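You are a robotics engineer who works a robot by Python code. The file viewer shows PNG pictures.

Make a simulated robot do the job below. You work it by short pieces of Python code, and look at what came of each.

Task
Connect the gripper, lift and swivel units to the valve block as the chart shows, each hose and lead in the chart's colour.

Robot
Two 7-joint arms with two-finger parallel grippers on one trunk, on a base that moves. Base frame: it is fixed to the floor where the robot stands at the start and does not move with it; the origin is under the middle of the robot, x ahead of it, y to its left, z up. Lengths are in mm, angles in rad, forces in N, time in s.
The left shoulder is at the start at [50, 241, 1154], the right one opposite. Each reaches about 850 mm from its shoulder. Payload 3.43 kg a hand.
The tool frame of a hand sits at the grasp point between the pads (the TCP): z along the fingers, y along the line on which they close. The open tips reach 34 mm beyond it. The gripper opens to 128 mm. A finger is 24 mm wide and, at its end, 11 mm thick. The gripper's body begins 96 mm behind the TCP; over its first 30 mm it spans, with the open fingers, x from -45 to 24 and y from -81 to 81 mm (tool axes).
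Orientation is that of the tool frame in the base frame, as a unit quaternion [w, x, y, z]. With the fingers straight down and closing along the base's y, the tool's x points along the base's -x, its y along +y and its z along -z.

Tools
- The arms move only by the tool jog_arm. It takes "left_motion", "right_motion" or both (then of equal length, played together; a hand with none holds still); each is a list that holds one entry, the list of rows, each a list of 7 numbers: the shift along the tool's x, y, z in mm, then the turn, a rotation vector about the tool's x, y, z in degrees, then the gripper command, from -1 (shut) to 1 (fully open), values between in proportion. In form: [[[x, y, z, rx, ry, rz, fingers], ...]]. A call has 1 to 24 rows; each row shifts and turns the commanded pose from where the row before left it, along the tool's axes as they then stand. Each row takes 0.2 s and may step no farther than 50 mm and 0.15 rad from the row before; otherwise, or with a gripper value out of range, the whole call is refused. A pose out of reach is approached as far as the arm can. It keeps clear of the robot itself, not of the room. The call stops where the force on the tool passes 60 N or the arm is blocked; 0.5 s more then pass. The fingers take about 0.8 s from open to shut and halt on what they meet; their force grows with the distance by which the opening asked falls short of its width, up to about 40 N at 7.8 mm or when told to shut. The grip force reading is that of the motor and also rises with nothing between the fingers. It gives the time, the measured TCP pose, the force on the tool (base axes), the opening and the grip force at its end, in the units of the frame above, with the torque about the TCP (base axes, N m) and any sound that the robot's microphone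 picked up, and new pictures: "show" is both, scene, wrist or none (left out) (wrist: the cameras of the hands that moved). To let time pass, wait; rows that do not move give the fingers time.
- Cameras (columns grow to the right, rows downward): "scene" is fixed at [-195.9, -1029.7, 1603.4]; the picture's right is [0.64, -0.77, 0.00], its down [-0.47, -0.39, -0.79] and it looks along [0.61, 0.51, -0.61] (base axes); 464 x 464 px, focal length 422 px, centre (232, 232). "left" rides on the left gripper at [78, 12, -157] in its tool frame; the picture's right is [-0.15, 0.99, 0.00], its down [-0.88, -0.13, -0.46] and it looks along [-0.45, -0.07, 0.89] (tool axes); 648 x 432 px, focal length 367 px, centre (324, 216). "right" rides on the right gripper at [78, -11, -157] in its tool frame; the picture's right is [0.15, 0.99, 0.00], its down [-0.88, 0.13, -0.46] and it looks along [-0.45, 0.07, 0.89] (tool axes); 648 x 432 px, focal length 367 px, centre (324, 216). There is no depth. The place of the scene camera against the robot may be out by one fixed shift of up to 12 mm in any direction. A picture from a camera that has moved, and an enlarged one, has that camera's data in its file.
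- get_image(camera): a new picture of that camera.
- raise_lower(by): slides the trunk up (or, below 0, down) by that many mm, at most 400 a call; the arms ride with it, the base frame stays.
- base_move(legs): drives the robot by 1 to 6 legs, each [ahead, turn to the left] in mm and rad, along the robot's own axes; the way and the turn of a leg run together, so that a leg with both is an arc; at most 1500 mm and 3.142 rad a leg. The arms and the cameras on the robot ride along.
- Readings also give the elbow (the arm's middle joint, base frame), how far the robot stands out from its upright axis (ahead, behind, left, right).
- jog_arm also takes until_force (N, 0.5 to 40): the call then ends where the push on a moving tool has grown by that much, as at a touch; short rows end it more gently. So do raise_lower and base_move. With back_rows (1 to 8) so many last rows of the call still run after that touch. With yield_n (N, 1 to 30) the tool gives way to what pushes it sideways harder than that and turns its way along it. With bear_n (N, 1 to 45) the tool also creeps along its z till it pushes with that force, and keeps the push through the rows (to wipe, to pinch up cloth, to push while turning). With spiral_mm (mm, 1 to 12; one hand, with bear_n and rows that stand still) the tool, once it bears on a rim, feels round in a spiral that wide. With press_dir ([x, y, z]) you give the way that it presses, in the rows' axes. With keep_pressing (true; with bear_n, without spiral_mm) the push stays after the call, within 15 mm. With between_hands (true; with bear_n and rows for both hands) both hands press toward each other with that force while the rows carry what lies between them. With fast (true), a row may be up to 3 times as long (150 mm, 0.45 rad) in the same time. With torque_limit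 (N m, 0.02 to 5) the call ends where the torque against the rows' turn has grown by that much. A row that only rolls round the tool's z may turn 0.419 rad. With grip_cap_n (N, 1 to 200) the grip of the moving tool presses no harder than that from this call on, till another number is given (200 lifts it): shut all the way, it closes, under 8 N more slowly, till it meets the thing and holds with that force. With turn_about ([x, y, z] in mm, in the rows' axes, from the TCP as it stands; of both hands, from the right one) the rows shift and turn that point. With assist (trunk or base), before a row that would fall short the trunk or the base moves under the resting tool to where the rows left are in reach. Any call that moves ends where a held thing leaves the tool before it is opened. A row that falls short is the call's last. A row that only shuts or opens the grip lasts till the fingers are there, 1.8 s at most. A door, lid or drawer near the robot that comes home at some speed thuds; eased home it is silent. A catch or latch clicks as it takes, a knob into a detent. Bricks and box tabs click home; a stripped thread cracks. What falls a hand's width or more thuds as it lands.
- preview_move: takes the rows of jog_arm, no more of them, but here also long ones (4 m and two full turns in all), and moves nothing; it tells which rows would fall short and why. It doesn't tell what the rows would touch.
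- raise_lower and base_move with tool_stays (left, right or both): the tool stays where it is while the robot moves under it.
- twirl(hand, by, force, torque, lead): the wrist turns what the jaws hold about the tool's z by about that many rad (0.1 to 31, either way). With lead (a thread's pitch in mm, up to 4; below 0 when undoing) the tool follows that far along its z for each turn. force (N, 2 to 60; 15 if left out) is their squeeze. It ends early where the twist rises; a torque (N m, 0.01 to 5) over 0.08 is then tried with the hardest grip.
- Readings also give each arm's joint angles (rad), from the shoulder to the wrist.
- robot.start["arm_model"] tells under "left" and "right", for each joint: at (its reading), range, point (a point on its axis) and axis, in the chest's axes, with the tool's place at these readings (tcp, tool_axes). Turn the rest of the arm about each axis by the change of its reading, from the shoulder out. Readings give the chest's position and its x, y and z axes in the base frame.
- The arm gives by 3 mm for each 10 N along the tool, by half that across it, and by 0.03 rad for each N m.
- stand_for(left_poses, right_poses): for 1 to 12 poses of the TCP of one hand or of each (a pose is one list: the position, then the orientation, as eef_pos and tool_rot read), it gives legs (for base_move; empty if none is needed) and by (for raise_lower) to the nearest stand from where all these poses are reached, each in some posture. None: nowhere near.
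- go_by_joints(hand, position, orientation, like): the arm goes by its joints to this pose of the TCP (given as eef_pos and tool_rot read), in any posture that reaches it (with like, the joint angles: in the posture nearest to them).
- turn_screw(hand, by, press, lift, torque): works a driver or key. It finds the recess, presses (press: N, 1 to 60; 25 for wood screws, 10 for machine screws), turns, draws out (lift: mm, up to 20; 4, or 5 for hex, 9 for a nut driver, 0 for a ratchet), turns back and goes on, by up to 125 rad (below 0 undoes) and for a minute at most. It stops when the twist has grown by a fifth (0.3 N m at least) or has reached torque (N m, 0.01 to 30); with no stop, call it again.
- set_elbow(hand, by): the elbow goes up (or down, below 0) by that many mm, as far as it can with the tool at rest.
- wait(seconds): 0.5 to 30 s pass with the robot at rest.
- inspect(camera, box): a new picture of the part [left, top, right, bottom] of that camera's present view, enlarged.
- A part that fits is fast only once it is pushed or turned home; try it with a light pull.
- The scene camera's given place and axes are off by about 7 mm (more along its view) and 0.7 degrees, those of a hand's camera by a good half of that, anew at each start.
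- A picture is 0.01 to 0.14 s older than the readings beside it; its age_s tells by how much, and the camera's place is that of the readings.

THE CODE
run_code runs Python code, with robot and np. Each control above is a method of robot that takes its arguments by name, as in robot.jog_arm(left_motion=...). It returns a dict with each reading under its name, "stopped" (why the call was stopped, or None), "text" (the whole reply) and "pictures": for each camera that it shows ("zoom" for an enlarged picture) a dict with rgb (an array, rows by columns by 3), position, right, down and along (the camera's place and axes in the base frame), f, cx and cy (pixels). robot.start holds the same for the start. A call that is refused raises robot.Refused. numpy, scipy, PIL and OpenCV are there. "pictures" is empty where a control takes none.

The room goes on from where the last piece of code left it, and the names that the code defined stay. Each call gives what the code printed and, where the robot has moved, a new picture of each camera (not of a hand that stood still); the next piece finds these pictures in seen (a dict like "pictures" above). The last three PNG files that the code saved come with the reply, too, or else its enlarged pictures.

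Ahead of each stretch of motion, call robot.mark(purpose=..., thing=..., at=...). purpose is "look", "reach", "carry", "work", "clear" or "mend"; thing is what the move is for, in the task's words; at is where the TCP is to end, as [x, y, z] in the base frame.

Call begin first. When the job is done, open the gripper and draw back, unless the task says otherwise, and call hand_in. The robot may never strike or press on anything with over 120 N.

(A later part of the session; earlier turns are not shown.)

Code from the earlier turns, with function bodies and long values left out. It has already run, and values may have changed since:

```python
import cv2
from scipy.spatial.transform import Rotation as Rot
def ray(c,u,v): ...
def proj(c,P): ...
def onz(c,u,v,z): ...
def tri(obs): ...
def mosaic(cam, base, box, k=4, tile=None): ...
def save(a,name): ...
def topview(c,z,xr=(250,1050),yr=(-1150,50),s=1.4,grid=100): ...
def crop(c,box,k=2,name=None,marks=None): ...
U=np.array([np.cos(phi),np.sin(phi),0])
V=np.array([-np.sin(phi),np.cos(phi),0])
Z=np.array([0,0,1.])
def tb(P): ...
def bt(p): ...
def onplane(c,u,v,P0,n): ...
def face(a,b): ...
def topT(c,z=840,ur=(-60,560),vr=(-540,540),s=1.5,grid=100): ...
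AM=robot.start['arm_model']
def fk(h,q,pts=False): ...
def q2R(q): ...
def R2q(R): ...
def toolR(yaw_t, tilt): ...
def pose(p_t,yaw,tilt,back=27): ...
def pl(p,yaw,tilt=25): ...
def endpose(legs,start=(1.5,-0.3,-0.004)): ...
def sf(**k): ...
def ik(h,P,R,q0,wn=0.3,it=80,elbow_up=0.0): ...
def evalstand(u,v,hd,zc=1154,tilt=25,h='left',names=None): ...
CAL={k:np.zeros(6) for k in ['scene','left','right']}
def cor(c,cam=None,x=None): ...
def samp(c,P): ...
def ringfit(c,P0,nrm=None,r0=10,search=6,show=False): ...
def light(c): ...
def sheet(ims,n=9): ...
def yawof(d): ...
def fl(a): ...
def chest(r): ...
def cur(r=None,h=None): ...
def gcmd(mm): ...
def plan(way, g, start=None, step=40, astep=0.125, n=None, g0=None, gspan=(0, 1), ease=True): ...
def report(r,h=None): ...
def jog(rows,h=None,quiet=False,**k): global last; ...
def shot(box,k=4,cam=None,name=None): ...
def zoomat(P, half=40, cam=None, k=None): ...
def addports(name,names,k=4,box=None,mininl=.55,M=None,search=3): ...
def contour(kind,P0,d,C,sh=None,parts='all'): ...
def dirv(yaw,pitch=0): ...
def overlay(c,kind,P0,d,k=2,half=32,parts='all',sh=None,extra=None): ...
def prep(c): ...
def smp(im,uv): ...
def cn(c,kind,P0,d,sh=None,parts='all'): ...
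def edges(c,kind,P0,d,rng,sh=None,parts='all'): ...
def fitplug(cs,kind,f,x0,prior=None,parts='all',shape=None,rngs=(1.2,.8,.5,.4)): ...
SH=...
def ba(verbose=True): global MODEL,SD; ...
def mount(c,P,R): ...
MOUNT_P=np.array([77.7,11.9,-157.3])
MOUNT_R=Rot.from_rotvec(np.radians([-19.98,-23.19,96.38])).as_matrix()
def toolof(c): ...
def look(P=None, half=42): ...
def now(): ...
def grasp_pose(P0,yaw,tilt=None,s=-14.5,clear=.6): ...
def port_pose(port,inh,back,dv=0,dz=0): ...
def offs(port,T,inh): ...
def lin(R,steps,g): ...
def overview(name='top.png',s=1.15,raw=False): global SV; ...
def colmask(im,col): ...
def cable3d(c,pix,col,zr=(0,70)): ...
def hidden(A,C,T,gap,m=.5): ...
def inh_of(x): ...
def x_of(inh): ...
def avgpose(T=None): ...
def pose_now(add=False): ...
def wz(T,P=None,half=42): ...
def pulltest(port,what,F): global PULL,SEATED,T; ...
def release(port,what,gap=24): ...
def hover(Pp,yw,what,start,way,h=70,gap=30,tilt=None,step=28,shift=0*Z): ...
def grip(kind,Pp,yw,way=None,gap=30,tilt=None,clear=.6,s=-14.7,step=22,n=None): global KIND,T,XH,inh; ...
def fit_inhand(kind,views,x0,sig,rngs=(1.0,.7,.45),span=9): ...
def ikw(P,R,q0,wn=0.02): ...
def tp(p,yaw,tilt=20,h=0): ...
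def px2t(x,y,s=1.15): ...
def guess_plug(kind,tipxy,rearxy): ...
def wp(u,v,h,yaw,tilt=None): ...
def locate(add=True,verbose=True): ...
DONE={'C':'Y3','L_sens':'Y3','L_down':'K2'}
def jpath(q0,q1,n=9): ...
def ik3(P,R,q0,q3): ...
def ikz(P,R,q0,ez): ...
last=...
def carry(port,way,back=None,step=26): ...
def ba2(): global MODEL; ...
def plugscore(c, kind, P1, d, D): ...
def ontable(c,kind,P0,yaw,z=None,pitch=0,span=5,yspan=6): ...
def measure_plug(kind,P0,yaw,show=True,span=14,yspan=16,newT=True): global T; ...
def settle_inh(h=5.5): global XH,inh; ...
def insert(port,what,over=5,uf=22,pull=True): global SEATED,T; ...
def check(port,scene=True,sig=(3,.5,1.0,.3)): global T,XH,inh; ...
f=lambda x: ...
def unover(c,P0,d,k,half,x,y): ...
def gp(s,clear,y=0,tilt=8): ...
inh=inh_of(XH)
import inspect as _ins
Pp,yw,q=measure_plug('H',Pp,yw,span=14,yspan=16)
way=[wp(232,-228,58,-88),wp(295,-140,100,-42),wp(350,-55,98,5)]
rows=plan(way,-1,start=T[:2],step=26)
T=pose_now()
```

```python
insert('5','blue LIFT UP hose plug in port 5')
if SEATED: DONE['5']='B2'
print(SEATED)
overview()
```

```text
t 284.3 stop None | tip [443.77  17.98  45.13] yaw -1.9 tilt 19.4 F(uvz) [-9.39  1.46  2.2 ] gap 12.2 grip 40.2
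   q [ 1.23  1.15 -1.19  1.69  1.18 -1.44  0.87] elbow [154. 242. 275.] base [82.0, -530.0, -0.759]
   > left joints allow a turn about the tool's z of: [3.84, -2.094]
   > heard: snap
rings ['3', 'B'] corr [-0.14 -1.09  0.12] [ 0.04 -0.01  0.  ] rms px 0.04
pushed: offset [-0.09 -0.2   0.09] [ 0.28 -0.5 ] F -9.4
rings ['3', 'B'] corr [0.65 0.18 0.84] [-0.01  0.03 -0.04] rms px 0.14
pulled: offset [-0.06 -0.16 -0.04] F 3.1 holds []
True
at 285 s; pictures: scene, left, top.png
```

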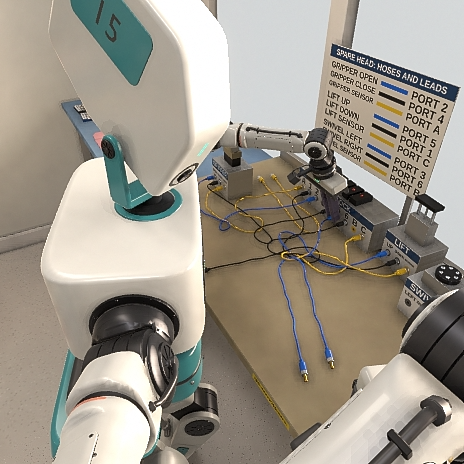

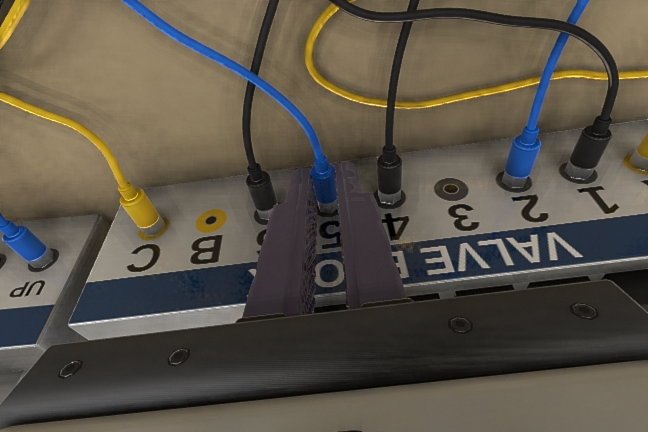

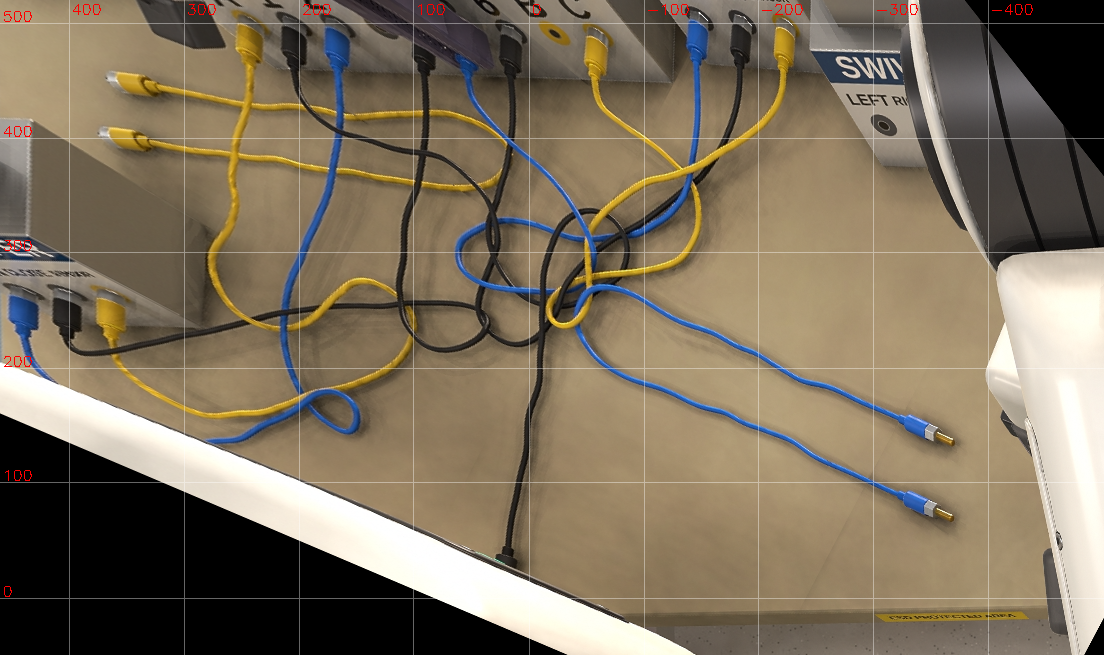

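```python
a=zoomat(bt([25,18,12]),half=45,cam='scene')
b=zoomat(bt([270,-30,20]),half=50,cam='scene')
save(a['rgb'],'a.png');save(b['rgb'],'b.png')
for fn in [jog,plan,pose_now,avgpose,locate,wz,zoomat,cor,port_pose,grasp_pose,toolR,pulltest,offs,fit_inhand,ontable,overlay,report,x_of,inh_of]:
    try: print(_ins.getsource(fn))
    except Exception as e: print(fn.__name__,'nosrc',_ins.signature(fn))
print(CAL)
```

```text
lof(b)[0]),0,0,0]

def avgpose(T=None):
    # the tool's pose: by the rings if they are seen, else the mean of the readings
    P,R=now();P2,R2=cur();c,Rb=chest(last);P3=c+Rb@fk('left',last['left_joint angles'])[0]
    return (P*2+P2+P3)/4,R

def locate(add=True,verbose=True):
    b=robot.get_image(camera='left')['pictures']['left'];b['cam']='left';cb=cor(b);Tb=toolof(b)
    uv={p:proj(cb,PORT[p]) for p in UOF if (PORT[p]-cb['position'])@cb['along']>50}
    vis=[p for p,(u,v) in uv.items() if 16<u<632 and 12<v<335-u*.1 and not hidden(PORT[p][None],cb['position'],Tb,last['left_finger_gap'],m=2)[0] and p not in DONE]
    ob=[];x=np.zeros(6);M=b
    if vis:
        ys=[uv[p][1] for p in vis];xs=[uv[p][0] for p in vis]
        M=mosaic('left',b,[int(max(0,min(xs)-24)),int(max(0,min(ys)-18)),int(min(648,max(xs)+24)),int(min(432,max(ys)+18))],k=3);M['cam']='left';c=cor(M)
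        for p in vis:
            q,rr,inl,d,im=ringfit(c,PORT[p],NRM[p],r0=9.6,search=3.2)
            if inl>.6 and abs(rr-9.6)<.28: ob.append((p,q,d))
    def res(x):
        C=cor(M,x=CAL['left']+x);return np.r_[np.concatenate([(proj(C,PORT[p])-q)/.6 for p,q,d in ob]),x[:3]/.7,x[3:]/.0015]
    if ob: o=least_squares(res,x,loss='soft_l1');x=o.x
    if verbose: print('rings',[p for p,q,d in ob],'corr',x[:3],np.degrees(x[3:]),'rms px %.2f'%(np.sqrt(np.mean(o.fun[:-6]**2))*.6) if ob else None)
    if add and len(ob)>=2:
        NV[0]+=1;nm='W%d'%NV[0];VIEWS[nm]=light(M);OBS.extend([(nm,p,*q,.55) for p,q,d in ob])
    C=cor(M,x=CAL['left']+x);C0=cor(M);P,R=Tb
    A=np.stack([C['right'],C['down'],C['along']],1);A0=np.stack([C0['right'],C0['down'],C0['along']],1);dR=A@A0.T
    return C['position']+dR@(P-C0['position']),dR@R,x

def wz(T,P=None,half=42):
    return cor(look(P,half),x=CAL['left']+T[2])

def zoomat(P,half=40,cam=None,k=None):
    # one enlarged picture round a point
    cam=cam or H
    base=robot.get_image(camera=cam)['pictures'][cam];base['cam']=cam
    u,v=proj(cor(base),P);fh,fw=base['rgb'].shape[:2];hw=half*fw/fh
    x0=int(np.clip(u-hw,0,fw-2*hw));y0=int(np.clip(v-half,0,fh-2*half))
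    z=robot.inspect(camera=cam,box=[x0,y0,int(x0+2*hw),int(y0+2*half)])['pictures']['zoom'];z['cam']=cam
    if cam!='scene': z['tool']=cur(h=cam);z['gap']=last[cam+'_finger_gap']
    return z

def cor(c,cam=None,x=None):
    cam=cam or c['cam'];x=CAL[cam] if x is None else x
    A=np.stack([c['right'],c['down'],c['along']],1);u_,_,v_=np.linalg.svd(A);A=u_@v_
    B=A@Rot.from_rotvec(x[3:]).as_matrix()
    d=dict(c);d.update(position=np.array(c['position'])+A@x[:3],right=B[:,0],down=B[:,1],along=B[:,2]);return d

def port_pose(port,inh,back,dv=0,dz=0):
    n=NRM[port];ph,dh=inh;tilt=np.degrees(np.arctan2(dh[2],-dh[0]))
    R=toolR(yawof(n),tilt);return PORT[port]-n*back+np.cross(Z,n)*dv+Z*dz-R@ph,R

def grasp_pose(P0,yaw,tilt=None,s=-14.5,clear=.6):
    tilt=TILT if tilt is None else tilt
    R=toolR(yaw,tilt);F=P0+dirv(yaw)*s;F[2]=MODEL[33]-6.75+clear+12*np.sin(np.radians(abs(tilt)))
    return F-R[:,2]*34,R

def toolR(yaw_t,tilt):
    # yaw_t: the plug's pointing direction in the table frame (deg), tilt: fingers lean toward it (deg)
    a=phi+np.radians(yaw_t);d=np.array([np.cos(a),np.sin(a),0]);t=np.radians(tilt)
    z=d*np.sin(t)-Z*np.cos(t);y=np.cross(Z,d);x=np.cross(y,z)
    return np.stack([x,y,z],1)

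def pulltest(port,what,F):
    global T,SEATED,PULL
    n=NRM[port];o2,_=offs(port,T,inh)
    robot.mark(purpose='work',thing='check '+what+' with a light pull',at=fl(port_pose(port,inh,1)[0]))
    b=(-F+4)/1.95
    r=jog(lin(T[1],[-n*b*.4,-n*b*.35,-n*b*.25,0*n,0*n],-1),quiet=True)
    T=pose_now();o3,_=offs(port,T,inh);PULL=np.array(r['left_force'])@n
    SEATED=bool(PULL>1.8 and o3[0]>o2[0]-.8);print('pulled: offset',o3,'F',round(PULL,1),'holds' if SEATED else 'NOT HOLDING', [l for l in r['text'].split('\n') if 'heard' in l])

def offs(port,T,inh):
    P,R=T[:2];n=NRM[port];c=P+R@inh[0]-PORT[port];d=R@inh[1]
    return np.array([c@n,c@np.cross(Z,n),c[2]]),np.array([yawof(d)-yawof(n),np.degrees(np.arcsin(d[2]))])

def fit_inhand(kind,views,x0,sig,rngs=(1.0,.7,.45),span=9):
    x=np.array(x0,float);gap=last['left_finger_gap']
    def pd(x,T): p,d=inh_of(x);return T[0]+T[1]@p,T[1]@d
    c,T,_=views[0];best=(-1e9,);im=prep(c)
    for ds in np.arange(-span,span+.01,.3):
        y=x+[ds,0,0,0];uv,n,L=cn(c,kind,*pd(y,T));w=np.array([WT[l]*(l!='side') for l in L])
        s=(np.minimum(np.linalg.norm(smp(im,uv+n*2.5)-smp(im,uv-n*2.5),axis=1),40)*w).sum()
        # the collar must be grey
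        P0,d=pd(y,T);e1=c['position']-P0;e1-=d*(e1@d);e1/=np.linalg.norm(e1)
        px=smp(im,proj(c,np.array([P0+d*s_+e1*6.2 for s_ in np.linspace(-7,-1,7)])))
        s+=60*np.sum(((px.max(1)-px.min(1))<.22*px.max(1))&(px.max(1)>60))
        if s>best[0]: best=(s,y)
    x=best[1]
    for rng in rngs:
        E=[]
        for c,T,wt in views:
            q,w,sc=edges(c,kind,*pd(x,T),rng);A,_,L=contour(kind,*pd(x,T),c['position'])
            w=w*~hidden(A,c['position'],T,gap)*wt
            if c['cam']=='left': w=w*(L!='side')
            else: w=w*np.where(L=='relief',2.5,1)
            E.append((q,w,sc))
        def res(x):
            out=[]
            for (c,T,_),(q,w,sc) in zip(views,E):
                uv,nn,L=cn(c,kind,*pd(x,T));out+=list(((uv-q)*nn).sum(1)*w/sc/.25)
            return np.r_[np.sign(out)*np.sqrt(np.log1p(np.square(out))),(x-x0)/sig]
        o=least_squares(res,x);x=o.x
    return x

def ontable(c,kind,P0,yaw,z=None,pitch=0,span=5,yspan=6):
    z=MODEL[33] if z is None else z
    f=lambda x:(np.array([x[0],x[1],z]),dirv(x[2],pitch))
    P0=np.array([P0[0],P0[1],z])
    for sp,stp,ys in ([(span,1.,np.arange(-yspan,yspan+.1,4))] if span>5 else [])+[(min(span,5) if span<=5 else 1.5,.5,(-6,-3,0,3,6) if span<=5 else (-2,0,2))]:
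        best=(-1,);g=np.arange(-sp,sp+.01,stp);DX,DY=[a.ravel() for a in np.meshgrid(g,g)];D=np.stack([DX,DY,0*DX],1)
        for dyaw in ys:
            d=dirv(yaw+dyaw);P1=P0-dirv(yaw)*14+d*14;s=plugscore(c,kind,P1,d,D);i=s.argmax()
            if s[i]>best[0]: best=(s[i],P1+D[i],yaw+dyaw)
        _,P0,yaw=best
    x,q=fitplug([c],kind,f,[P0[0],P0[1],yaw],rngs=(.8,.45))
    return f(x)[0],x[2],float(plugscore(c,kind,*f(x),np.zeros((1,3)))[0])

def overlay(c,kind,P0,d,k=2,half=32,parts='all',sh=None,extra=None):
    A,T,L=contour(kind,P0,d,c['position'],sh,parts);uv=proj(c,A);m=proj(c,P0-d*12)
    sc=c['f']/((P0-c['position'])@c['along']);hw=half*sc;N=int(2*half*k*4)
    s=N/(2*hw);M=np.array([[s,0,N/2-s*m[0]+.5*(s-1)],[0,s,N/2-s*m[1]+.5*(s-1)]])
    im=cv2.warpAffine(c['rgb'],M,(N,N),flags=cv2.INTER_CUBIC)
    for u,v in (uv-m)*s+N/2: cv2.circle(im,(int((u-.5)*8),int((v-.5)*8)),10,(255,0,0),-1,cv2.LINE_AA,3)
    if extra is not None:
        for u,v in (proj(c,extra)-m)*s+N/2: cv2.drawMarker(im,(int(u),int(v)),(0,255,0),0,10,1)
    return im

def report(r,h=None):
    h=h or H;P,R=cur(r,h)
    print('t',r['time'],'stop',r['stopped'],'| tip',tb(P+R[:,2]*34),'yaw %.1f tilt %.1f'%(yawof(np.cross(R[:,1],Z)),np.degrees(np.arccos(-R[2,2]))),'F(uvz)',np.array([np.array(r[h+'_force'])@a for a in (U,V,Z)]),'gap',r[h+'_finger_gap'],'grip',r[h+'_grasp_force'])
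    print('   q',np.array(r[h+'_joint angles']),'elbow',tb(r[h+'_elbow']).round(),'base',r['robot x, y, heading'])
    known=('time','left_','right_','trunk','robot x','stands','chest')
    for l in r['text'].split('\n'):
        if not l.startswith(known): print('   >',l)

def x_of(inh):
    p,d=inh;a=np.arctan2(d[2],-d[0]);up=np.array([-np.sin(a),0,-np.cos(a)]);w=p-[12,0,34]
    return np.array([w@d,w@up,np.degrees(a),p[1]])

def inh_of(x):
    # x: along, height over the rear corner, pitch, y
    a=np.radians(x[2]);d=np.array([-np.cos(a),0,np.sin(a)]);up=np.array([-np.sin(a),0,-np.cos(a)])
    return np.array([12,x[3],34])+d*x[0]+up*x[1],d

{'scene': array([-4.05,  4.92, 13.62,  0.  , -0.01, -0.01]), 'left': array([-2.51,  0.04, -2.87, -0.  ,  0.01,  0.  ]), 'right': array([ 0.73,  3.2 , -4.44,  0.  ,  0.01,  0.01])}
at 285 s; pictures: a.png, b.png
```

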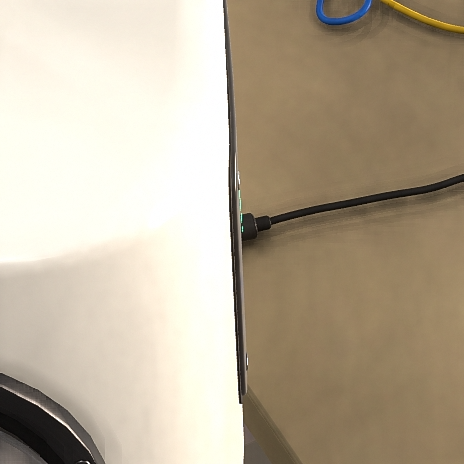

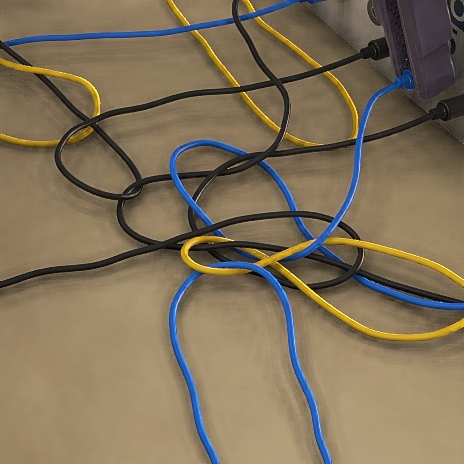

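```python
import types
FN={k:v for k,v in list(globals().items()) if isinstance(v,types.FunctionType)}
SRC={}
for k,v in FN.items():
    try: SRC[k]=_ins.getsource(v)
    except Exception as e: pass
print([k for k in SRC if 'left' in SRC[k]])
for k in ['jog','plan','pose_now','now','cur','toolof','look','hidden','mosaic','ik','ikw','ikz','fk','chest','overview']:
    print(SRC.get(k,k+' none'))
```

```text
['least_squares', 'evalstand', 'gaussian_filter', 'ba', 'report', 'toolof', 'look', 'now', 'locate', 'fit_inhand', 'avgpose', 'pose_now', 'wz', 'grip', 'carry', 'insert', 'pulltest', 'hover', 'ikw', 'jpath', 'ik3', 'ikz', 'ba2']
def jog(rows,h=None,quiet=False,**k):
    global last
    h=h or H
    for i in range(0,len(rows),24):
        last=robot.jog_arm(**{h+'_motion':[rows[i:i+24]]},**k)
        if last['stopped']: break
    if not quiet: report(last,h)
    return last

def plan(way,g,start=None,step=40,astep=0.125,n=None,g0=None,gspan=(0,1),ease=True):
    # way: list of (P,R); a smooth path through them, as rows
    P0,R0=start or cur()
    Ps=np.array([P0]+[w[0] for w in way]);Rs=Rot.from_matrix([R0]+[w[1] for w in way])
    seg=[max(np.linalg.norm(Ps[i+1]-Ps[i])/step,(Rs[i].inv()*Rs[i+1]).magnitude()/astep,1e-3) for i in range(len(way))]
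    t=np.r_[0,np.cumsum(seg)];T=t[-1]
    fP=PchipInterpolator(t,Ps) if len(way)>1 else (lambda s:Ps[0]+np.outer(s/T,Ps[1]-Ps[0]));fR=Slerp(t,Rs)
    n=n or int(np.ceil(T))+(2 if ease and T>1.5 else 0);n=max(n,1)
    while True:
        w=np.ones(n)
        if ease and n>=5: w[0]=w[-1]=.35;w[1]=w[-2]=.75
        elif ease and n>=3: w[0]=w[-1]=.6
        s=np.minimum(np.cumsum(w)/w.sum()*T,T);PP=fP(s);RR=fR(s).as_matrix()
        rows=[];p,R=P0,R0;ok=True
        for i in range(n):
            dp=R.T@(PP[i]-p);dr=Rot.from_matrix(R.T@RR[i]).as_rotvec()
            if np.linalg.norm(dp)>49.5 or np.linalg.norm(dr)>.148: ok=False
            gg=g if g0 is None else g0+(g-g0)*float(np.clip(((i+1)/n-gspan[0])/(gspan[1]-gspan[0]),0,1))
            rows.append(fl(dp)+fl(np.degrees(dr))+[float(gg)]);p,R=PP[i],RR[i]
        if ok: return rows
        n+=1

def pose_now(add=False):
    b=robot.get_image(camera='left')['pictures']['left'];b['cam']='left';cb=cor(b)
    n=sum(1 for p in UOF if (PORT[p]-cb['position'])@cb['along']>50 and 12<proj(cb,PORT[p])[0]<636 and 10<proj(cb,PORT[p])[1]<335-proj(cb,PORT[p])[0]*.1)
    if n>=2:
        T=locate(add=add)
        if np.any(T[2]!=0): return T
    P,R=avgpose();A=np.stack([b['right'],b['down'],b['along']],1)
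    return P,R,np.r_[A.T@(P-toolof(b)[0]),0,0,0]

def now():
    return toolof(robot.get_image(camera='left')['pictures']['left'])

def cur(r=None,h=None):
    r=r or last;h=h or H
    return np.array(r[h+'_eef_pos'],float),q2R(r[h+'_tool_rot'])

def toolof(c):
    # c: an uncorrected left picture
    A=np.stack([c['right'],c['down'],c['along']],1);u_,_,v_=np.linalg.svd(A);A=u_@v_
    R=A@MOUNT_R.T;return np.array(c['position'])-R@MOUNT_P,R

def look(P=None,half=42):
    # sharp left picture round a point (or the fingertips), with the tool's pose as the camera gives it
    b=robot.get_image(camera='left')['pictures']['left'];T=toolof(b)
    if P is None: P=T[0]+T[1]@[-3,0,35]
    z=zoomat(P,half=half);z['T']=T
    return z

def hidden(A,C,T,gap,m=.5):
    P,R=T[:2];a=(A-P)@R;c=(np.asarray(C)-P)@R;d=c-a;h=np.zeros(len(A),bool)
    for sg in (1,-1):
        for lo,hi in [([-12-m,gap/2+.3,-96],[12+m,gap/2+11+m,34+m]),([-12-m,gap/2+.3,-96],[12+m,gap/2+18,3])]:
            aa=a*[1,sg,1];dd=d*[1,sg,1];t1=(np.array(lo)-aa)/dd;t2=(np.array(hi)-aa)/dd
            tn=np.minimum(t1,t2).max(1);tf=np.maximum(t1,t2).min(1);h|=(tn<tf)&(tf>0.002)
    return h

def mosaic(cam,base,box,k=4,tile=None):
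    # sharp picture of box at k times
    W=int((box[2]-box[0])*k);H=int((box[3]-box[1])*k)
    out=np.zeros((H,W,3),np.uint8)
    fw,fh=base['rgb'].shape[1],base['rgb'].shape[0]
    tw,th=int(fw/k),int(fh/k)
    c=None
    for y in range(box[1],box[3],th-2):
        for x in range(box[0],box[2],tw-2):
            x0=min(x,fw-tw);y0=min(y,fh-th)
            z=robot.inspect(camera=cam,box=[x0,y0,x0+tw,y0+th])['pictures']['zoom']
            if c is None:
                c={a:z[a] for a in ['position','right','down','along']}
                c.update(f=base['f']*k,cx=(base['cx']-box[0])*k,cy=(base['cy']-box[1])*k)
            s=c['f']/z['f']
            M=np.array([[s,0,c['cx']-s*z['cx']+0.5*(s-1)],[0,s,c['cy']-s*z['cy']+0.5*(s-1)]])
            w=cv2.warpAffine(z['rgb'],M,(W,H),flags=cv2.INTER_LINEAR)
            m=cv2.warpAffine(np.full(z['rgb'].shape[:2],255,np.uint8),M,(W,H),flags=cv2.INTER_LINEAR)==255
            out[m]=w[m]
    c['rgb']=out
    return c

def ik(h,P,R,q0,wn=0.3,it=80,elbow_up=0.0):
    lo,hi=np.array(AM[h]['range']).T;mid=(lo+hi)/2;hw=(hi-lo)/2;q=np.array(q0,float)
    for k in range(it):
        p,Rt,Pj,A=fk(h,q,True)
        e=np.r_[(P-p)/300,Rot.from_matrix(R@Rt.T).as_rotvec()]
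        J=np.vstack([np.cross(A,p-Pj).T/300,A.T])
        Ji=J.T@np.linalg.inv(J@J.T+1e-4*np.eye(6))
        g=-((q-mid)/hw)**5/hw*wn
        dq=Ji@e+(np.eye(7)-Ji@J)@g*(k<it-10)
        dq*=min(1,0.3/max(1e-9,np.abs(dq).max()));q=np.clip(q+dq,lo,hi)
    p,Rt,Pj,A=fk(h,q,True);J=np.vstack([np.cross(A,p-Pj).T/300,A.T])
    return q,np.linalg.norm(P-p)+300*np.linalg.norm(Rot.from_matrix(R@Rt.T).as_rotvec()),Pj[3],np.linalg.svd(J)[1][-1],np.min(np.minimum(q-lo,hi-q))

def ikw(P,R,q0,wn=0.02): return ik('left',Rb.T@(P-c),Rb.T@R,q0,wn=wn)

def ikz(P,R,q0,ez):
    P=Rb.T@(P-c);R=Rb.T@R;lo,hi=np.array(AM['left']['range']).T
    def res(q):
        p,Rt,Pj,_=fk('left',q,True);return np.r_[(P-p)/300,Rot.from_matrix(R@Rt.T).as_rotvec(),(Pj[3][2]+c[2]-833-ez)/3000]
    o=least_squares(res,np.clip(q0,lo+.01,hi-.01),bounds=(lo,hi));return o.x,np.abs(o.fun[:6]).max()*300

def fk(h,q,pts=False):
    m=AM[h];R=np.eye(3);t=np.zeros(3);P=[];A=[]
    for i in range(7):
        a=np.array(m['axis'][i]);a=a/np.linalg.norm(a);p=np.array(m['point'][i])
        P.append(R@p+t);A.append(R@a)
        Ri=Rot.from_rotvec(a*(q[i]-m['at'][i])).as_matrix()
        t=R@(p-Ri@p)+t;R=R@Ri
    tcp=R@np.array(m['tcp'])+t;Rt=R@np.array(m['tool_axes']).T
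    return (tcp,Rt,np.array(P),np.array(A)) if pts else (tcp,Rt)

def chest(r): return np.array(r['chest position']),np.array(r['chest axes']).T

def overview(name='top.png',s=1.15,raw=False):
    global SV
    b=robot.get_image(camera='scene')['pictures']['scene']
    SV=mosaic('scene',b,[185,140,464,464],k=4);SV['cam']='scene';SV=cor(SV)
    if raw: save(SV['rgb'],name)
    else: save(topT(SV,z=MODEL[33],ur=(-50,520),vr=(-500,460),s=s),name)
at 285 s; pictures: none, as the robot has not moved
```

```python
b=robot.get_image(camera='scene')['pictures']['scene']
M=mosaic('scene',b,[255,218,345,288],k=6)
im=cv2.resize(M['rgb'],None,fx=2.2,fy=2.2,interpolation=cv2.INTER_CUBIC);im=(255*(im/255.)**.7).astype(np.uint8)
save(im,'a.png')
print(MOUNT_P,MOUNT_R)
br=robot.get_image(camera='right')['pictures']['right'];Pr,Rr=cur(h='right')
A=np.stack([br['right'],br['down'],br['along']],1)
print(Rr.T@(np.array(br['position'])-Pr),Rr.T@A)
print(np.array(AM['right']['range']),last['right_joint angles'],tb(Pr),tb(last['right_elbow']),last['chest position'])
save(br['rgb'],'b.png')
```

```text
[  77.7   11.9 -157.3] [[-0.15 -0.88 -0.45]
 [ 0.99 -0.13 -0.07]
 [ 0.   -0.45  0.89]]
[  77.24   -9.2  -157.  ] [[ 0.15 -0.88 -0.45]
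 [ 0.99  0.13  0.07]
 [-0.   -0.46  0.89]]
[[-1.15  2.97]
 [-0.4   2.57]
 [-2.57  2.57]
 [ 0.03  2.51]
 [-2.86  2.86]
 [-2.01  2.01]
 [-3.    3.  ]] [0.319, 1.963, 0.258, 1.915, 2.168, -1.953, 0.45] [-109.64 -663.55  327.9 ] [-384.89 -665.47  442.9 ] [85.0, -531.2, 1151.0]
at 285 s; pictures: a.png, b.png
```

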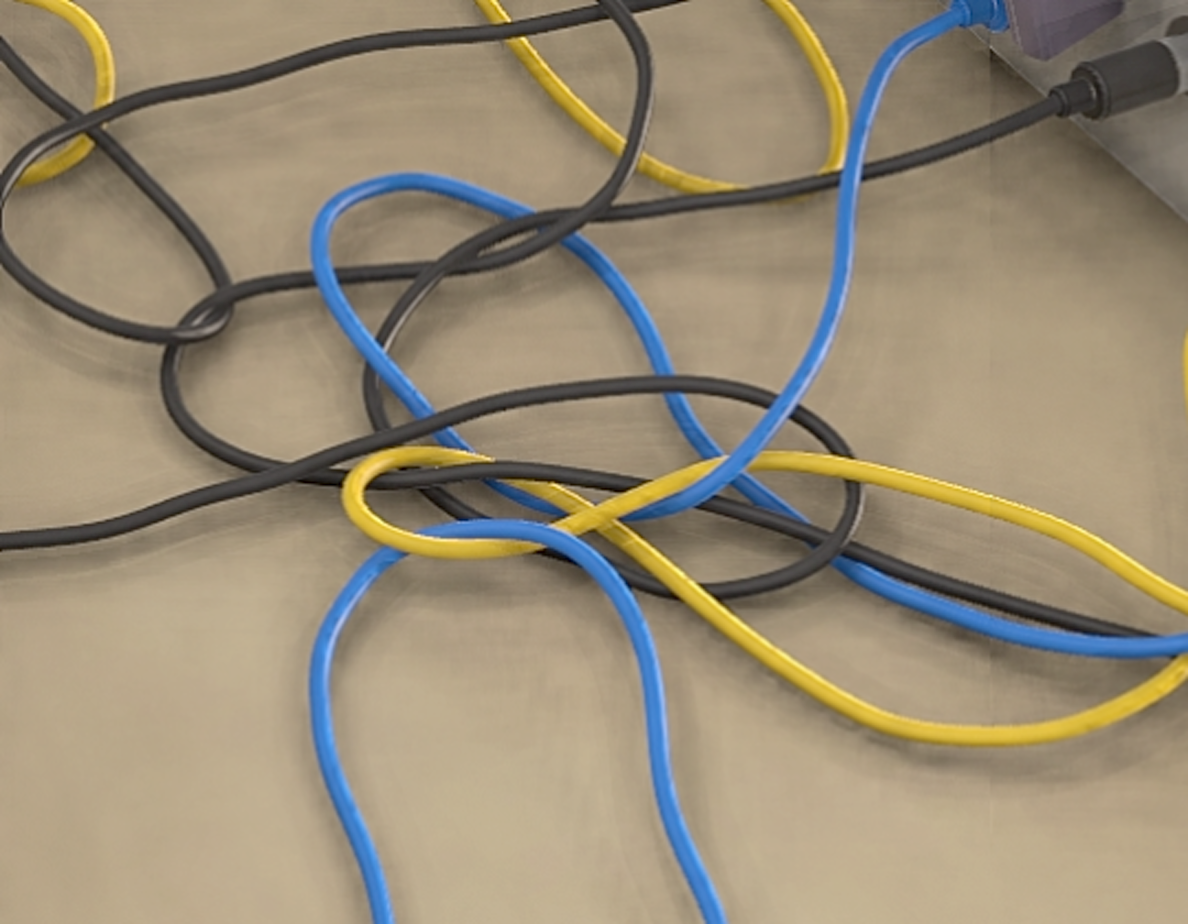

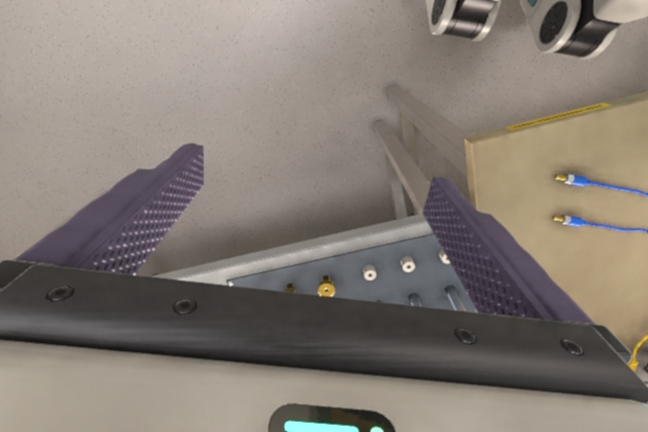

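```python
c,Rb=chest(last)
def ikh(h,P,R,q0,wn=0.02): return ik(h,Rb.T@(P-c),Rb.T@R,q0,wn=wn)
def joints_t(h,q):
    p,Rt,Pj,A=fk(h,q,True);return np.array([tb(c+Rb@x) for x in Pj])
PK=bt([3,22,12.13]);yk=172
inh0=inh_of(np.array([26.5,5.5,20,0]))
qr=np.array(last['right_joint angles'])
print('now',joints_t('right',qr)[[0,1,3,5]].round(), 'yaw',yawof(np.cross(Rr[:,1],Z)),'z',[Rr[:,2]@a for a in (U,V,Z)])
print('left',joints_t('left',np.array(last['left_joint angles']))[[0,1,3,5]].round())
rng=np.random.default_rng(0);lo,hi=np.array(AM['right']['range']).T
for nm,(P,R) in [('grasp',grasp_pose(PK,yk)),('mid',wp(150,-230,90,265)),('port',port_pose('S_right',inh0,0))]:
    print(nm);sol=[]
    for i in range(40):
        q,e,el,sv,mg=ikh('right',P,R,rng.uniform(lo,hi),wn=.1)
        if e<1 and not any(np.abs(q-s).max()<.35 for s in sol):
            sol.append(q);J=joints_t('right',q);print('  ',q.round(2),'elbow',J[3].round(),'wrist',J[5].round(),'margin %.2f'%mg)
```

```text
now [[-234. -349.  318.]
 [-258. -409.  318.]
 [-383. -665.  441.]
 [-109. -663.  564.]] yaw -21.826079724838834 z [np.float64(0.0), np.float64(0.0), np.float64(-1.0)]
left [[-103.  -21.  318.]
 [ -79.   39.  318.]
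 [ 150.  245.  276.]
 [ 350.   21.  296.]]
grasp
mid
   [ 1.88 -0.3  -1.76  1.37 -1.31  1.71 -0.25] elbow [  40. -409.  403.] wrist [ 158. -138.  349.] margin 0.10
   [ 1.97 -0.32 -1.84  1.37  1.94 -1.62  2.86] elbow [  33. -401.  424.] wrist [ 158. -138.  349.] margin 0.08
port
   [ 1.03 -0.15 -0.66  1.16  0.41 -1.73  0.38] elbow [  14. -455.  175.] wrist [ 271. -360.  298.] margin 0.25
   [ 1.23  0.02 -1.06  1.16  0.83 -1.57  0.59] elbow [  20. -508.  223.] wrist [ 271. -360.  298.] margin 0.42
   [ 1.82  0.02 -2.06  1.16 -1.39  0.98 -2.38] elbow [  27. -513.  384.] wrist [ 271. -360.  298.] margin 0.43
   [ 1.45  0.09 -1.44  1.16  1.18 -1.37  0.72] elbow [  25. -532.  283.] wrist [ 271. -360.  298.] margin 0.49
   [ 1.39  0.08 -1.35  1.16 -2.04  1.42 -2.44] elbow [  24. -528.  268.] wrist [ 271. -360.  298.] margin 0.48
at 285 s; pictures: none, as the robot has not moved
```

```python
c0,Rb=chest(last)
lo,hi=np.array(AM['left']['range']).T
print(lo,hi,[ (k,last[k]) for k in last if k.startswith('trunk')])
ql=np.array(last['left_joint angles'])
for dz in (0,100,200,300):
    c=c0+Z*dz
    for nm,(P,R) in [('grasp',grasp_pose(PK,yk)),('port',port_pose('S_right',inh0,0))]:
        print(dz,nm);sol=[]
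        for i in range(30):
            q,e,el,sv,mg=ikh('left',P,R,rng.uniform(lo,hi) if i else ql,wn=.3)
            if e<1 and not any(np.abs(q-s).max()<.5 for s in sol):
                sol.append(q);J=joints_t('left',q);print('  ',q.round(2),'elbow',J[3].round(),'wrist',J[5].round(),'margin %.2f'%mg)
c=c0
```

```text
[-1.15 -0.4  -2.57  0.03 -2.86 -2.01 -3.  ] [2.97 2.57 2.57 2.51 2.86 2.01 3.  ] [('trunk travel left (down, up)', [-323.0, 78.0])]
0 grasp
0 port
   [ 1.56  0.11 -1.63  1.17  1.24 -1.47  1.44] elbow [214. -65. 314.] wrist [ 271. -360.  298.] margin 0.51
   [ 1.65  0.09 -1.78  1.17 -1.77  1.37 -1.67] elbow [212. -68. 340.] wrist [ 271. -360.  298.] margin 0.50
   [ 0.9  -0.39 -0.27  1.17  2.86  1.87 -2.44] elbow [  95. -162.  156.] wrist [ 271. -360.  298.] margin 0.00
   [ 1.21  0.02 -1.03  1.17  0.66 -1.77  1.23] elbow [190. -82. 218.] wrist [ 271. -360.  298.] margin 0.24
100 grasp
   [ 0.6   1.34 -1.27  2.45 -1.87  1.4   1.32] elbow [ 83. 295. 348.] wrist [109.   7. 264.] margin 0.06
   [ 0.88  1.35 -1.58  2.45  1.29 -1.34 -1.8 ] elbow [ 95. 291. 363.] wrist [109.   7. 264.] margin 0.06
   [ 0.23  1.29 -0.87  2.45  1.24 -1.5  -1.85] elbow [ 64. 298. 324.] wrist [109.   7. 264.] margin 0.06
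   [-1.11  2.22  0.24  2.45  1.41 -0.74 -1.65] elbow [180. 197. 486.] wrist [109.   7. 264.] margin 0.04
   [-1.11  2.22  0.24  2.45 -1.73  0.74  1.5 ] elbow [180. 198. 485.] wrist [109.   7. 264.] margin 0.04
100 port
   [ 1.3   0.07 -1.54  1.08  0.98 -1.4   1.42] elbow [201. -70. 336.] wrist [ 271. -360.  298.] margin 0.48
   [ 1.43  0.06 -1.77  1.08 -1.96  1.28 -1.66] elbow [207. -76. 372.] wrist [ 271. -360.  298.] margin 0.47
   [ 0.75 -0.36 -0.3   1.08  2.85  1.65 -2.39] elbow [  75. -145.  220.] wrist [ 271. -360.  298.] margin 0.01
   [ 0.99 -0.03 -0.95  1.08  0.42 -1.62  1.16] elbow [157. -85. 258.] wrist [ 271. -360.  298.] margin 0.37
200 grasp
   [ 0.41  1.18 -1.31  2.18 -2.08  1.26  1.24] elbow [ 80. 276. 395.] wrist [109.   7. 264.] margin 0.33
   [ 1.05  1.15 -2.05  2.18 -2.    1.03  1.37] elbow [135. 250. 439.] wrist [109.   7. 264.] margin 0.33
   [ 0.52  1.19 -1.44  2.18  1.08 -1.22 -1.87] elbow [ 90. 273. 403.] wrist [109.   7. 264.] margin 0.33
200 port
   [ 1.08 -0.03 -1.43  0.83  0.76 -1.24  1.32] elbow [165. -89. 373.] wrist [ 271. -360.  298.] margin 0.38
   [ 0.71 -0.32 -0.34  0.83 -0.27 -1.36  0.84] elbow [  72. -135.  309.] wrist [ 271. -360.  298.] margin 0.08
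   [ 1.23 -0.03 -1.8   0.83 -2.06  1.12 -1.71] elbow [180. -97. 411.] wrist [ 271. -360.  298.] margin 0.37
   [ 0.7  -0.36 -0.25  0.83  2.79  1.35 -2.34] elbow [  64. -142.  309.] wrist [ 271. -360.  298.] margin 0.04
300 grasp
   [-0.35 -0.26  0.36  1.84 -0.17 -1.76  2.97] elbow [-185.    1.  328.] wrist [109.   7. 264.] margin 0.03
   [ 0.44  1.   -1.51  1.84 -2.13  1.05  1.17] elbow [ 88. 241. 452.] wrist [109.   7. 264.] margin 0.68
   [-0.05  0.88 -0.87  1.84  0.85 -1.31 -2.17] elbow [  9. 251. 409.] wrist [109.   7. 264.] margin 0.68
   [-0.02  0.9  -0.92  1.84 -2.27  1.29  0.99] elbow [ 16. 252. 412.] wrist [109.   7. 264.] margin 0.59
   [ 0.4   1.   -1.47  1.84  1.   -1.07 -1.98] elbow [ 84. 243. 449.] wrist [109.   7. 264.] margin 0.68
300 port
at 285 s; pictures: none, as the robot has not moved
```

```python
a=cor(zoomat(bt([40,18,12]),half=30,cam='scene'))
save(a['rgb'],'a.png')
def simpath(way,start,q0,n=24,every=3):
    rows=plan(way,0,start=start,step=30);P,R=start;q=q0
    for i,r_ in enumerate(rows):
        P=P+R@np.array(r_[:3]);R=R@Rot.from_rotvec(np.radians(r_[3:6])).as_matrix()
        q,e,el,sv,mg=ikh('left',P,R,q,wn=.03)
        if i%every==0 or i==len(rows)-1 or e>1: print(i,tb(P+R[:,2]*34).round(),q.round(2),'e %.1f mg %.2f'%(e,mg),joints_t('left',q)[3].round())
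    return q
c=c0+Z*75
P,R=T[:2];st=(P+Z*75,R)
for tl in (24,):
    Pg,Rg=grasp_pose(PK,-188,tl)
    q=simpath([wp(330,5,125,-45,22),wp(190,-5,115,-115,24),(Pg-Rg[:,2]*58,Rg),(Pg,Rg)],st,ql)
    inh1=inh_of(np.array([26,5.5,tl,0]))
    q=simpath([wp(50,-25,55,-170,tl),wp(100,-150,85,-125,tl),wp(200,-290,90,-65,tl),wp(305,-355,70,-15,tl),port_pose('S_right',inh1,24)],(Pg,Rg),q)
c=c0
```

```text
0 [437.  18. 120.] [ 1.23  1.18 -1.2   1.75  1.19 -1.4   0.86] e 0.0 mg 0.61 [145. 251. 354.]
3 [383.  11. 127.] [ 1.21  1.36 -1.21  1.96  1.31 -1.29  0.58] e 0.0 mg 0.55 [107. 287. 370.]
6 [330.   5. 130.] [ 1.16  1.51 -1.19  2.1   1.47 -1.18  0.19] e 0.0 mg 0.42 [ 70. 311. 385.]
9 [285.  -0. 129.] [ 1.12  1.6  -1.18  2.14  1.65 -1.13 -0.26] e 0.0 mg 0.37 [ 48. 322. 396.]
12 [244.  -4. 126.] [ 1.08  1.63 -1.17  2.15  1.81 -1.17 -0.68] e 0.0 mg 0.36 [ 41. 325. 400.]
15 [202.  -5. 122.] [ 1.05  1.62 -1.15  2.16  1.9  -1.25 -1.05] e 0.0 mg 0.35 [ 43. 324. 399.]
18 [158.  -3. 115.] [ 1.02  1.59 -1.14  2.2   1.92 -1.36 -1.34] e 0.0 mg 0.31 [ 51. 321. 394.]
21 [112.   3. 104.] [ 0.98  1.54 -1.14  2.28  1.88 -1.45 -1.57] e 0.0 mg 0.23 [ 62. 315. 385.]
24 [69. 10. 84.] [ 0.95  1.46 -1.18  2.38  1.77 -1.53 -1.75] e 0.0 mg 0.13 [ 79. 305. 369.]
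27 [30. 18. 46.] [ 0.89  1.38 -1.31  2.46  1.58 -1.52 -1.85] e 0.0 mg 0.06 [ 92. 294. 348.]
29 [17. 20. 11.] [ 0.81  1.36 -1.39  2.44  1.45 -1.44 -1.85] e 0.0 mg 0.07 [ 92. 292. 337.]
0 [22. 14. 19.] [ 0.83  1.36 -1.37  2.44  1.49 -1.44 -1.82] e 0.0 mg 0.08 [ 93. 292. 340.]
3 [ 53. -34.  64.] [ 0.97  1.33 -1.28  2.4   1.68 -1.44 -1.51] e 0.0 mg 0.11 [105. 285. 345.]
6 [ 76. -92.  82.] [ 1.04  1.25 -1.26  2.38  1.68 -1.35 -1.1 ] e 0.0 mg 0.13 [125. 267. 338.]
9 [  99. -148.   90.] [ 1.09  1.13 -1.27  2.37  1.57 -1.27 -0.64] e 0.0 mg 0.14 [148. 241. 329.]
12 [ 129. -202.   93.] [ 1.13  0.98 -1.31  2.33  1.39 -1.24 -0.15] e 0.0 mg 0.18 [174. 204. 318.]
15 [ 165. -250.   95.] [ 1.19  0.81 -1.35  2.25  1.2  -1.28  0.32] e 0.0 mg 0.26 [198. 155. 312.]
18 [ 202. -292.   95.] [ 1.26  0.63 -1.42  2.13  1.06 -1.36  0.74] e 0.0 mg 0.39 [216. 100. 317.]
21 [ 242. -324.   92.] [ 1.34  0.46 -1.5   1.94  1.   -1.42  1.11] e 0.0 mg 0.58 [225.  45. 329.]
24 [ 287. -348.   81.] [ 1.4   0.29 -1.57  1.67  0.99 -1.45  1.4 ] e 0.0 mg 0.55 [224.  -7. 342.]
27 [ 333. -361.   52.] [ 1.39  0.13 -1.62  1.34  0.99 -1.45  1.58] e 0.0 mg 0.53 [212. -55. 336.]
28 [ 340. -362.   45.] [ 1.38  0.11 -1.63  1.28  0.99 -1.44  1.59] e 0.0 mg 0.51 [209. -62. 333.]
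at 285 s; pictures: a.png
```

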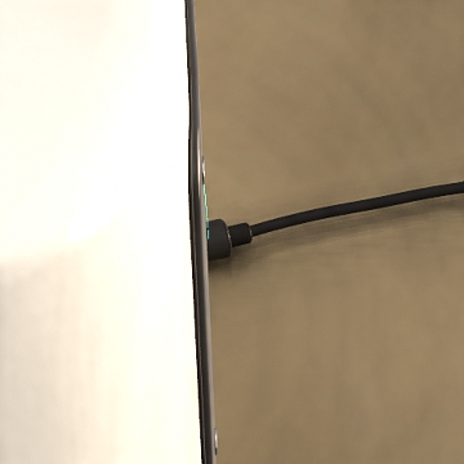

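```python
print(SH['H'])
p1=onz(a,(222,239),MODEL[33]);p2=onz(a,(250,233),MODEL[33]);p3=onz(a,(272,225),MODEL[33]-2)
print(tb(p1),tb(p2),tb(p3),yawof(p1-p2))
Pg,Rg=grasp_pose(PK,-188,25)
way=[(P+Z*70,R),wp(330,5,125,-45,22),wp(190,-5,115,-115,24),(Pg-Rg[:,2]*58,Rg),(Pg,Rg)]
def longrows(way,start,g):
    rows=[];P0,R0=start
    for P1,R1 in way:
        rows.append(fl(R0.T@(P1-P0))+fl(np.degrees(Rot.from_matrix(R0.T@R1).as_rotvec()))+[g]);P0,R0=P1,R1
    return rows
print(robot.preview_move(left_motion=[longrows(way,(P,R),gcmd(28))])['text'])
```

```text
{'r': 6.6, 'sb': -8.0, 'sr': -27.5, 'rp': 2.95, 'sp': 14.6, 'rr': 3.6, 'se': -34.8}
Traceback (most recent call last):
  File "code117", line 2, in <module>
    p1=onz(a,(222,239),MODEL[33]);p2=onz(a,(250,233),MODEL[33]);p3=onz(a,(272,225),MODEL[33]-2)
TypeError: onz() missing 1 required positional argument: 'z'
at 285 s; pictures: none, as the robot has not moved
```

```python
p1=onz(a,222,239,MODEL[33]);p2=onz(a,250,233,MODEL[33]);p3=onz(a,272,225,MODEL[33]-2)
print(tb(p1),tb(p2),tb(p3),yawof(p1-p2))
Pg,Rg=grasp_pose(PK,-188,25)
way=[(P+Z*70,R),wp(330,5,125,-45,22),wp(190,-5,115,-115,24),(Pg-Rg[:,2]*58,Rg),(Pg,Rg)]
def longrows(way,start,g):
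    rows=[];P0,R0=start
    for P1,R1 in way:
        rows.append(fl(R0.T@(P1-P0))+fl(np.degrees(Rot.from_matrix(R0.T@R1).as_rotvec()))+[g]);P0,R0=P1,R1
    return rows
print(robot.preview_move(left_motion=[longrows(way,(P,R),gcmd(28))])['text'])
```

```text
[34.57 19.04 12.13] [44.18 17.35 12.13] [53.41 19.47 10.13] 169.99877100493754
left hand would fall short: row 5 (row 5: joint 4 at its end (1 is at the shoulder); short by 30.0 mm and 0.0 rad; the last pose is in reach with the trunk moved by 50.0 mm; with assist the robot looks for a place from which the rows are in reach)
at 285 s; pictures: scene
```

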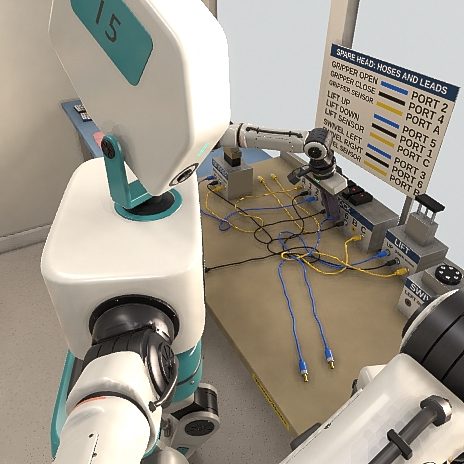

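```python
PK=bt([9.5,23.5,12.13]);yk=-190
robot.mark(purpose='clear',thing='blue LIFT UP hose plug in port 5',at=fl(P+Z*70))
jog([[0,0,0,0,0,0,gcmd(21)]],quiet=True)
last=robot.raise_lower(by=70);report(last)
c,Rb=chest(last);print(c,last['trunk travel left (down, up)'])
st=cur()
Pg,Rg=grasp_pose(PK,yk,25)
way=[wp(330,5,122,-45,22),wp(190,-5,112,-115,24),(Pg-Rg[:,2]*60,Rg)]
print(robot.preview_move(left_motion=[longrows(way+[(Pg,Rg)],st,gcmd(28))])['text'])
rows=plan(way,gcmd(30),start=st,step=32,astep=.145,g0=gcmd(21),gspan=(.4,1));print(len(rows))
```

```text
t 287.7 stop None | tip [441.87  18.46 113.29] yaw -1.8 tilt 19.7 F(uvz) [-0.17 -0.39 -0.2 ] gap 21.2 grip 0.0
   q [ 1.23  1.16 -1.2   1.71  1.18 -1.43  0.89] elbow [150. 244. 347.] base [82.0, -530.0, -0.759]
[  84.1 -530.6 1221.9] [-393.0, 8.0]
every row is in reach
25
at 288 s; pictures: scene, right, left
```

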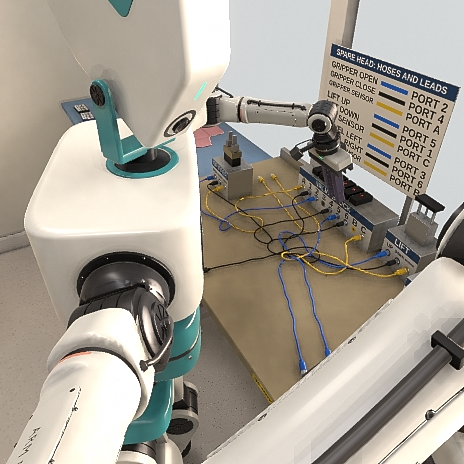

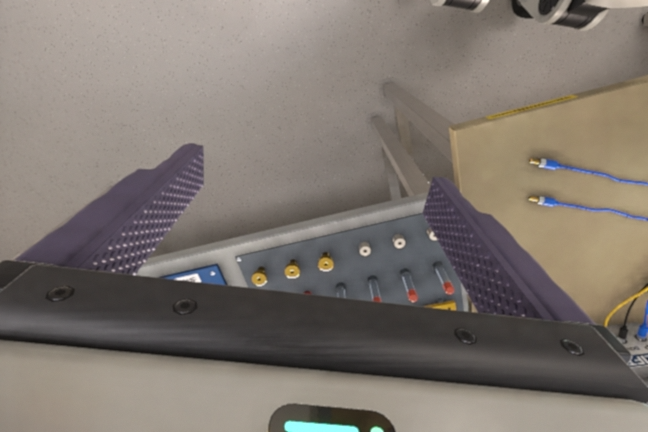

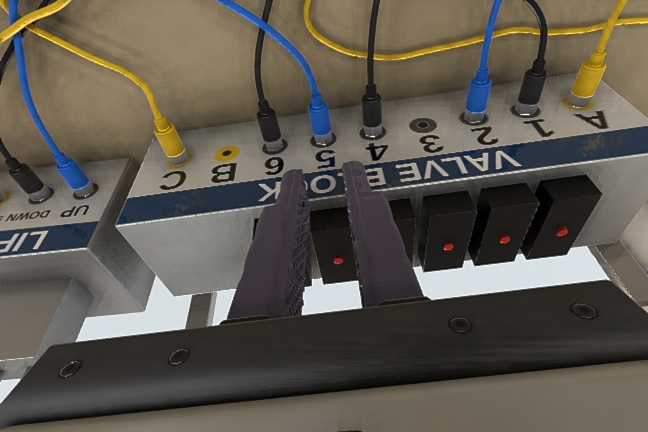

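```python
robot.mark(purpose='reach',thing='black SWIVEL RIGHT hose plug',at=fl(Pg))
rows=plan(way,gcmd(30),start=st,step=30,astep=.145,g0=gcmd(21),gspan=(.4,1),ease=False,n=24);print(len(rows))
jog(rows)
Pp,yw,q=measure_plug('H',PK,yk,span=14,yspan=16)
```

```text
24
t 293.8 stop None | tip [48.59 16.84 64.2 ] yaw 169.5 tilt 24.6 F(uvz) [-0.69  0.37 -0.6 ] gap 30.4 grip 0.0
   q [ 0.99  1.36 -1.3   2.41  1.68 -1.59 -1.91] elbow [ 99. 289. 348.] base [82.0, -530.0, -0.759]
   > left joints allow a turn about the tool's z of: [1.047, -4.887]
plug [ 6.41 23.2  12.13] yaw -188.7 q 1.24
at 294 s; pictures: scene, left, c3.png
```

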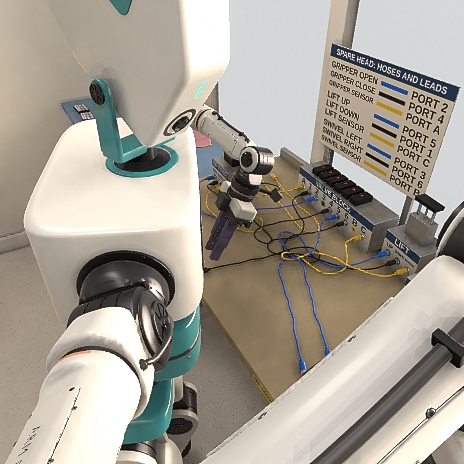

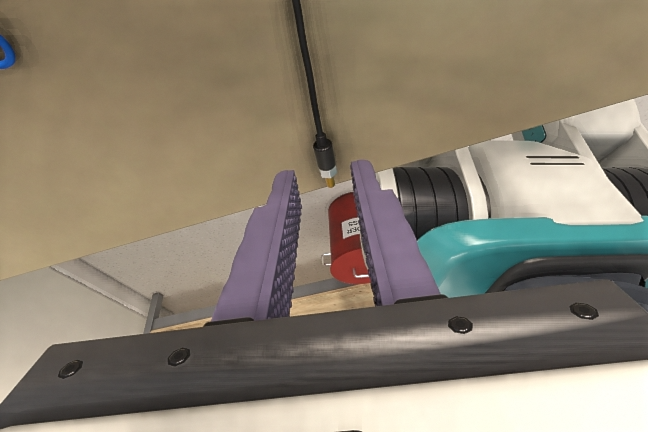

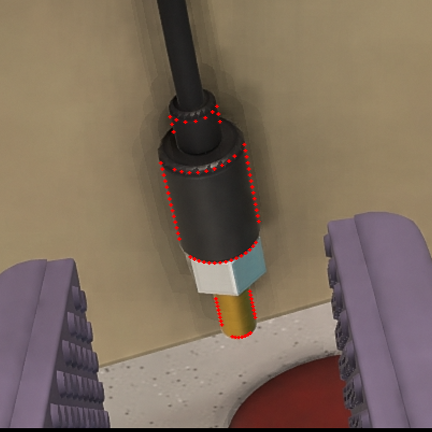

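```python
Pg,Rg=grasp_pose(Pp,yw,25,s=-14.2)
pv=robot.preview_move(left_motion=[longrows([(Pg-Rg[:,2]*25,Rg),(Pg,Rg)],T[:2],gcmd(30))])['text'];print(pv)
assert pv.startswith('every')
grip('H',Pp,yw,gap=30,tilt=25,clear=.6,s=-14.2)
settle_inh(5.5)
```

```text
every row is in reach
t 295.6 stop None | tip [22.44 21.59 12.89] yaw 171.3 tilt 25.0 F(uvz) [0.06 0.13 1.3 ] gap 12.2 grip 39.7
   q [ 0.84  1.36 -1.4   2.42  1.49 -1.45 -1.88] elbow [ 91. 288. 336.] base [82.0, -530.0, -0.759]
   > left joints allow a turn about the tool's z of: [1.047, -4.887]
in hand: expected [25.18  4.62 24.99 -0.1 ] fit [25.66  4.7  24.79 -0.03] [-13.27  -0.03  40.49]
[24.66  5.51 24.62  0.03]
at 296 s; pictures: scene, left, c2.png
```

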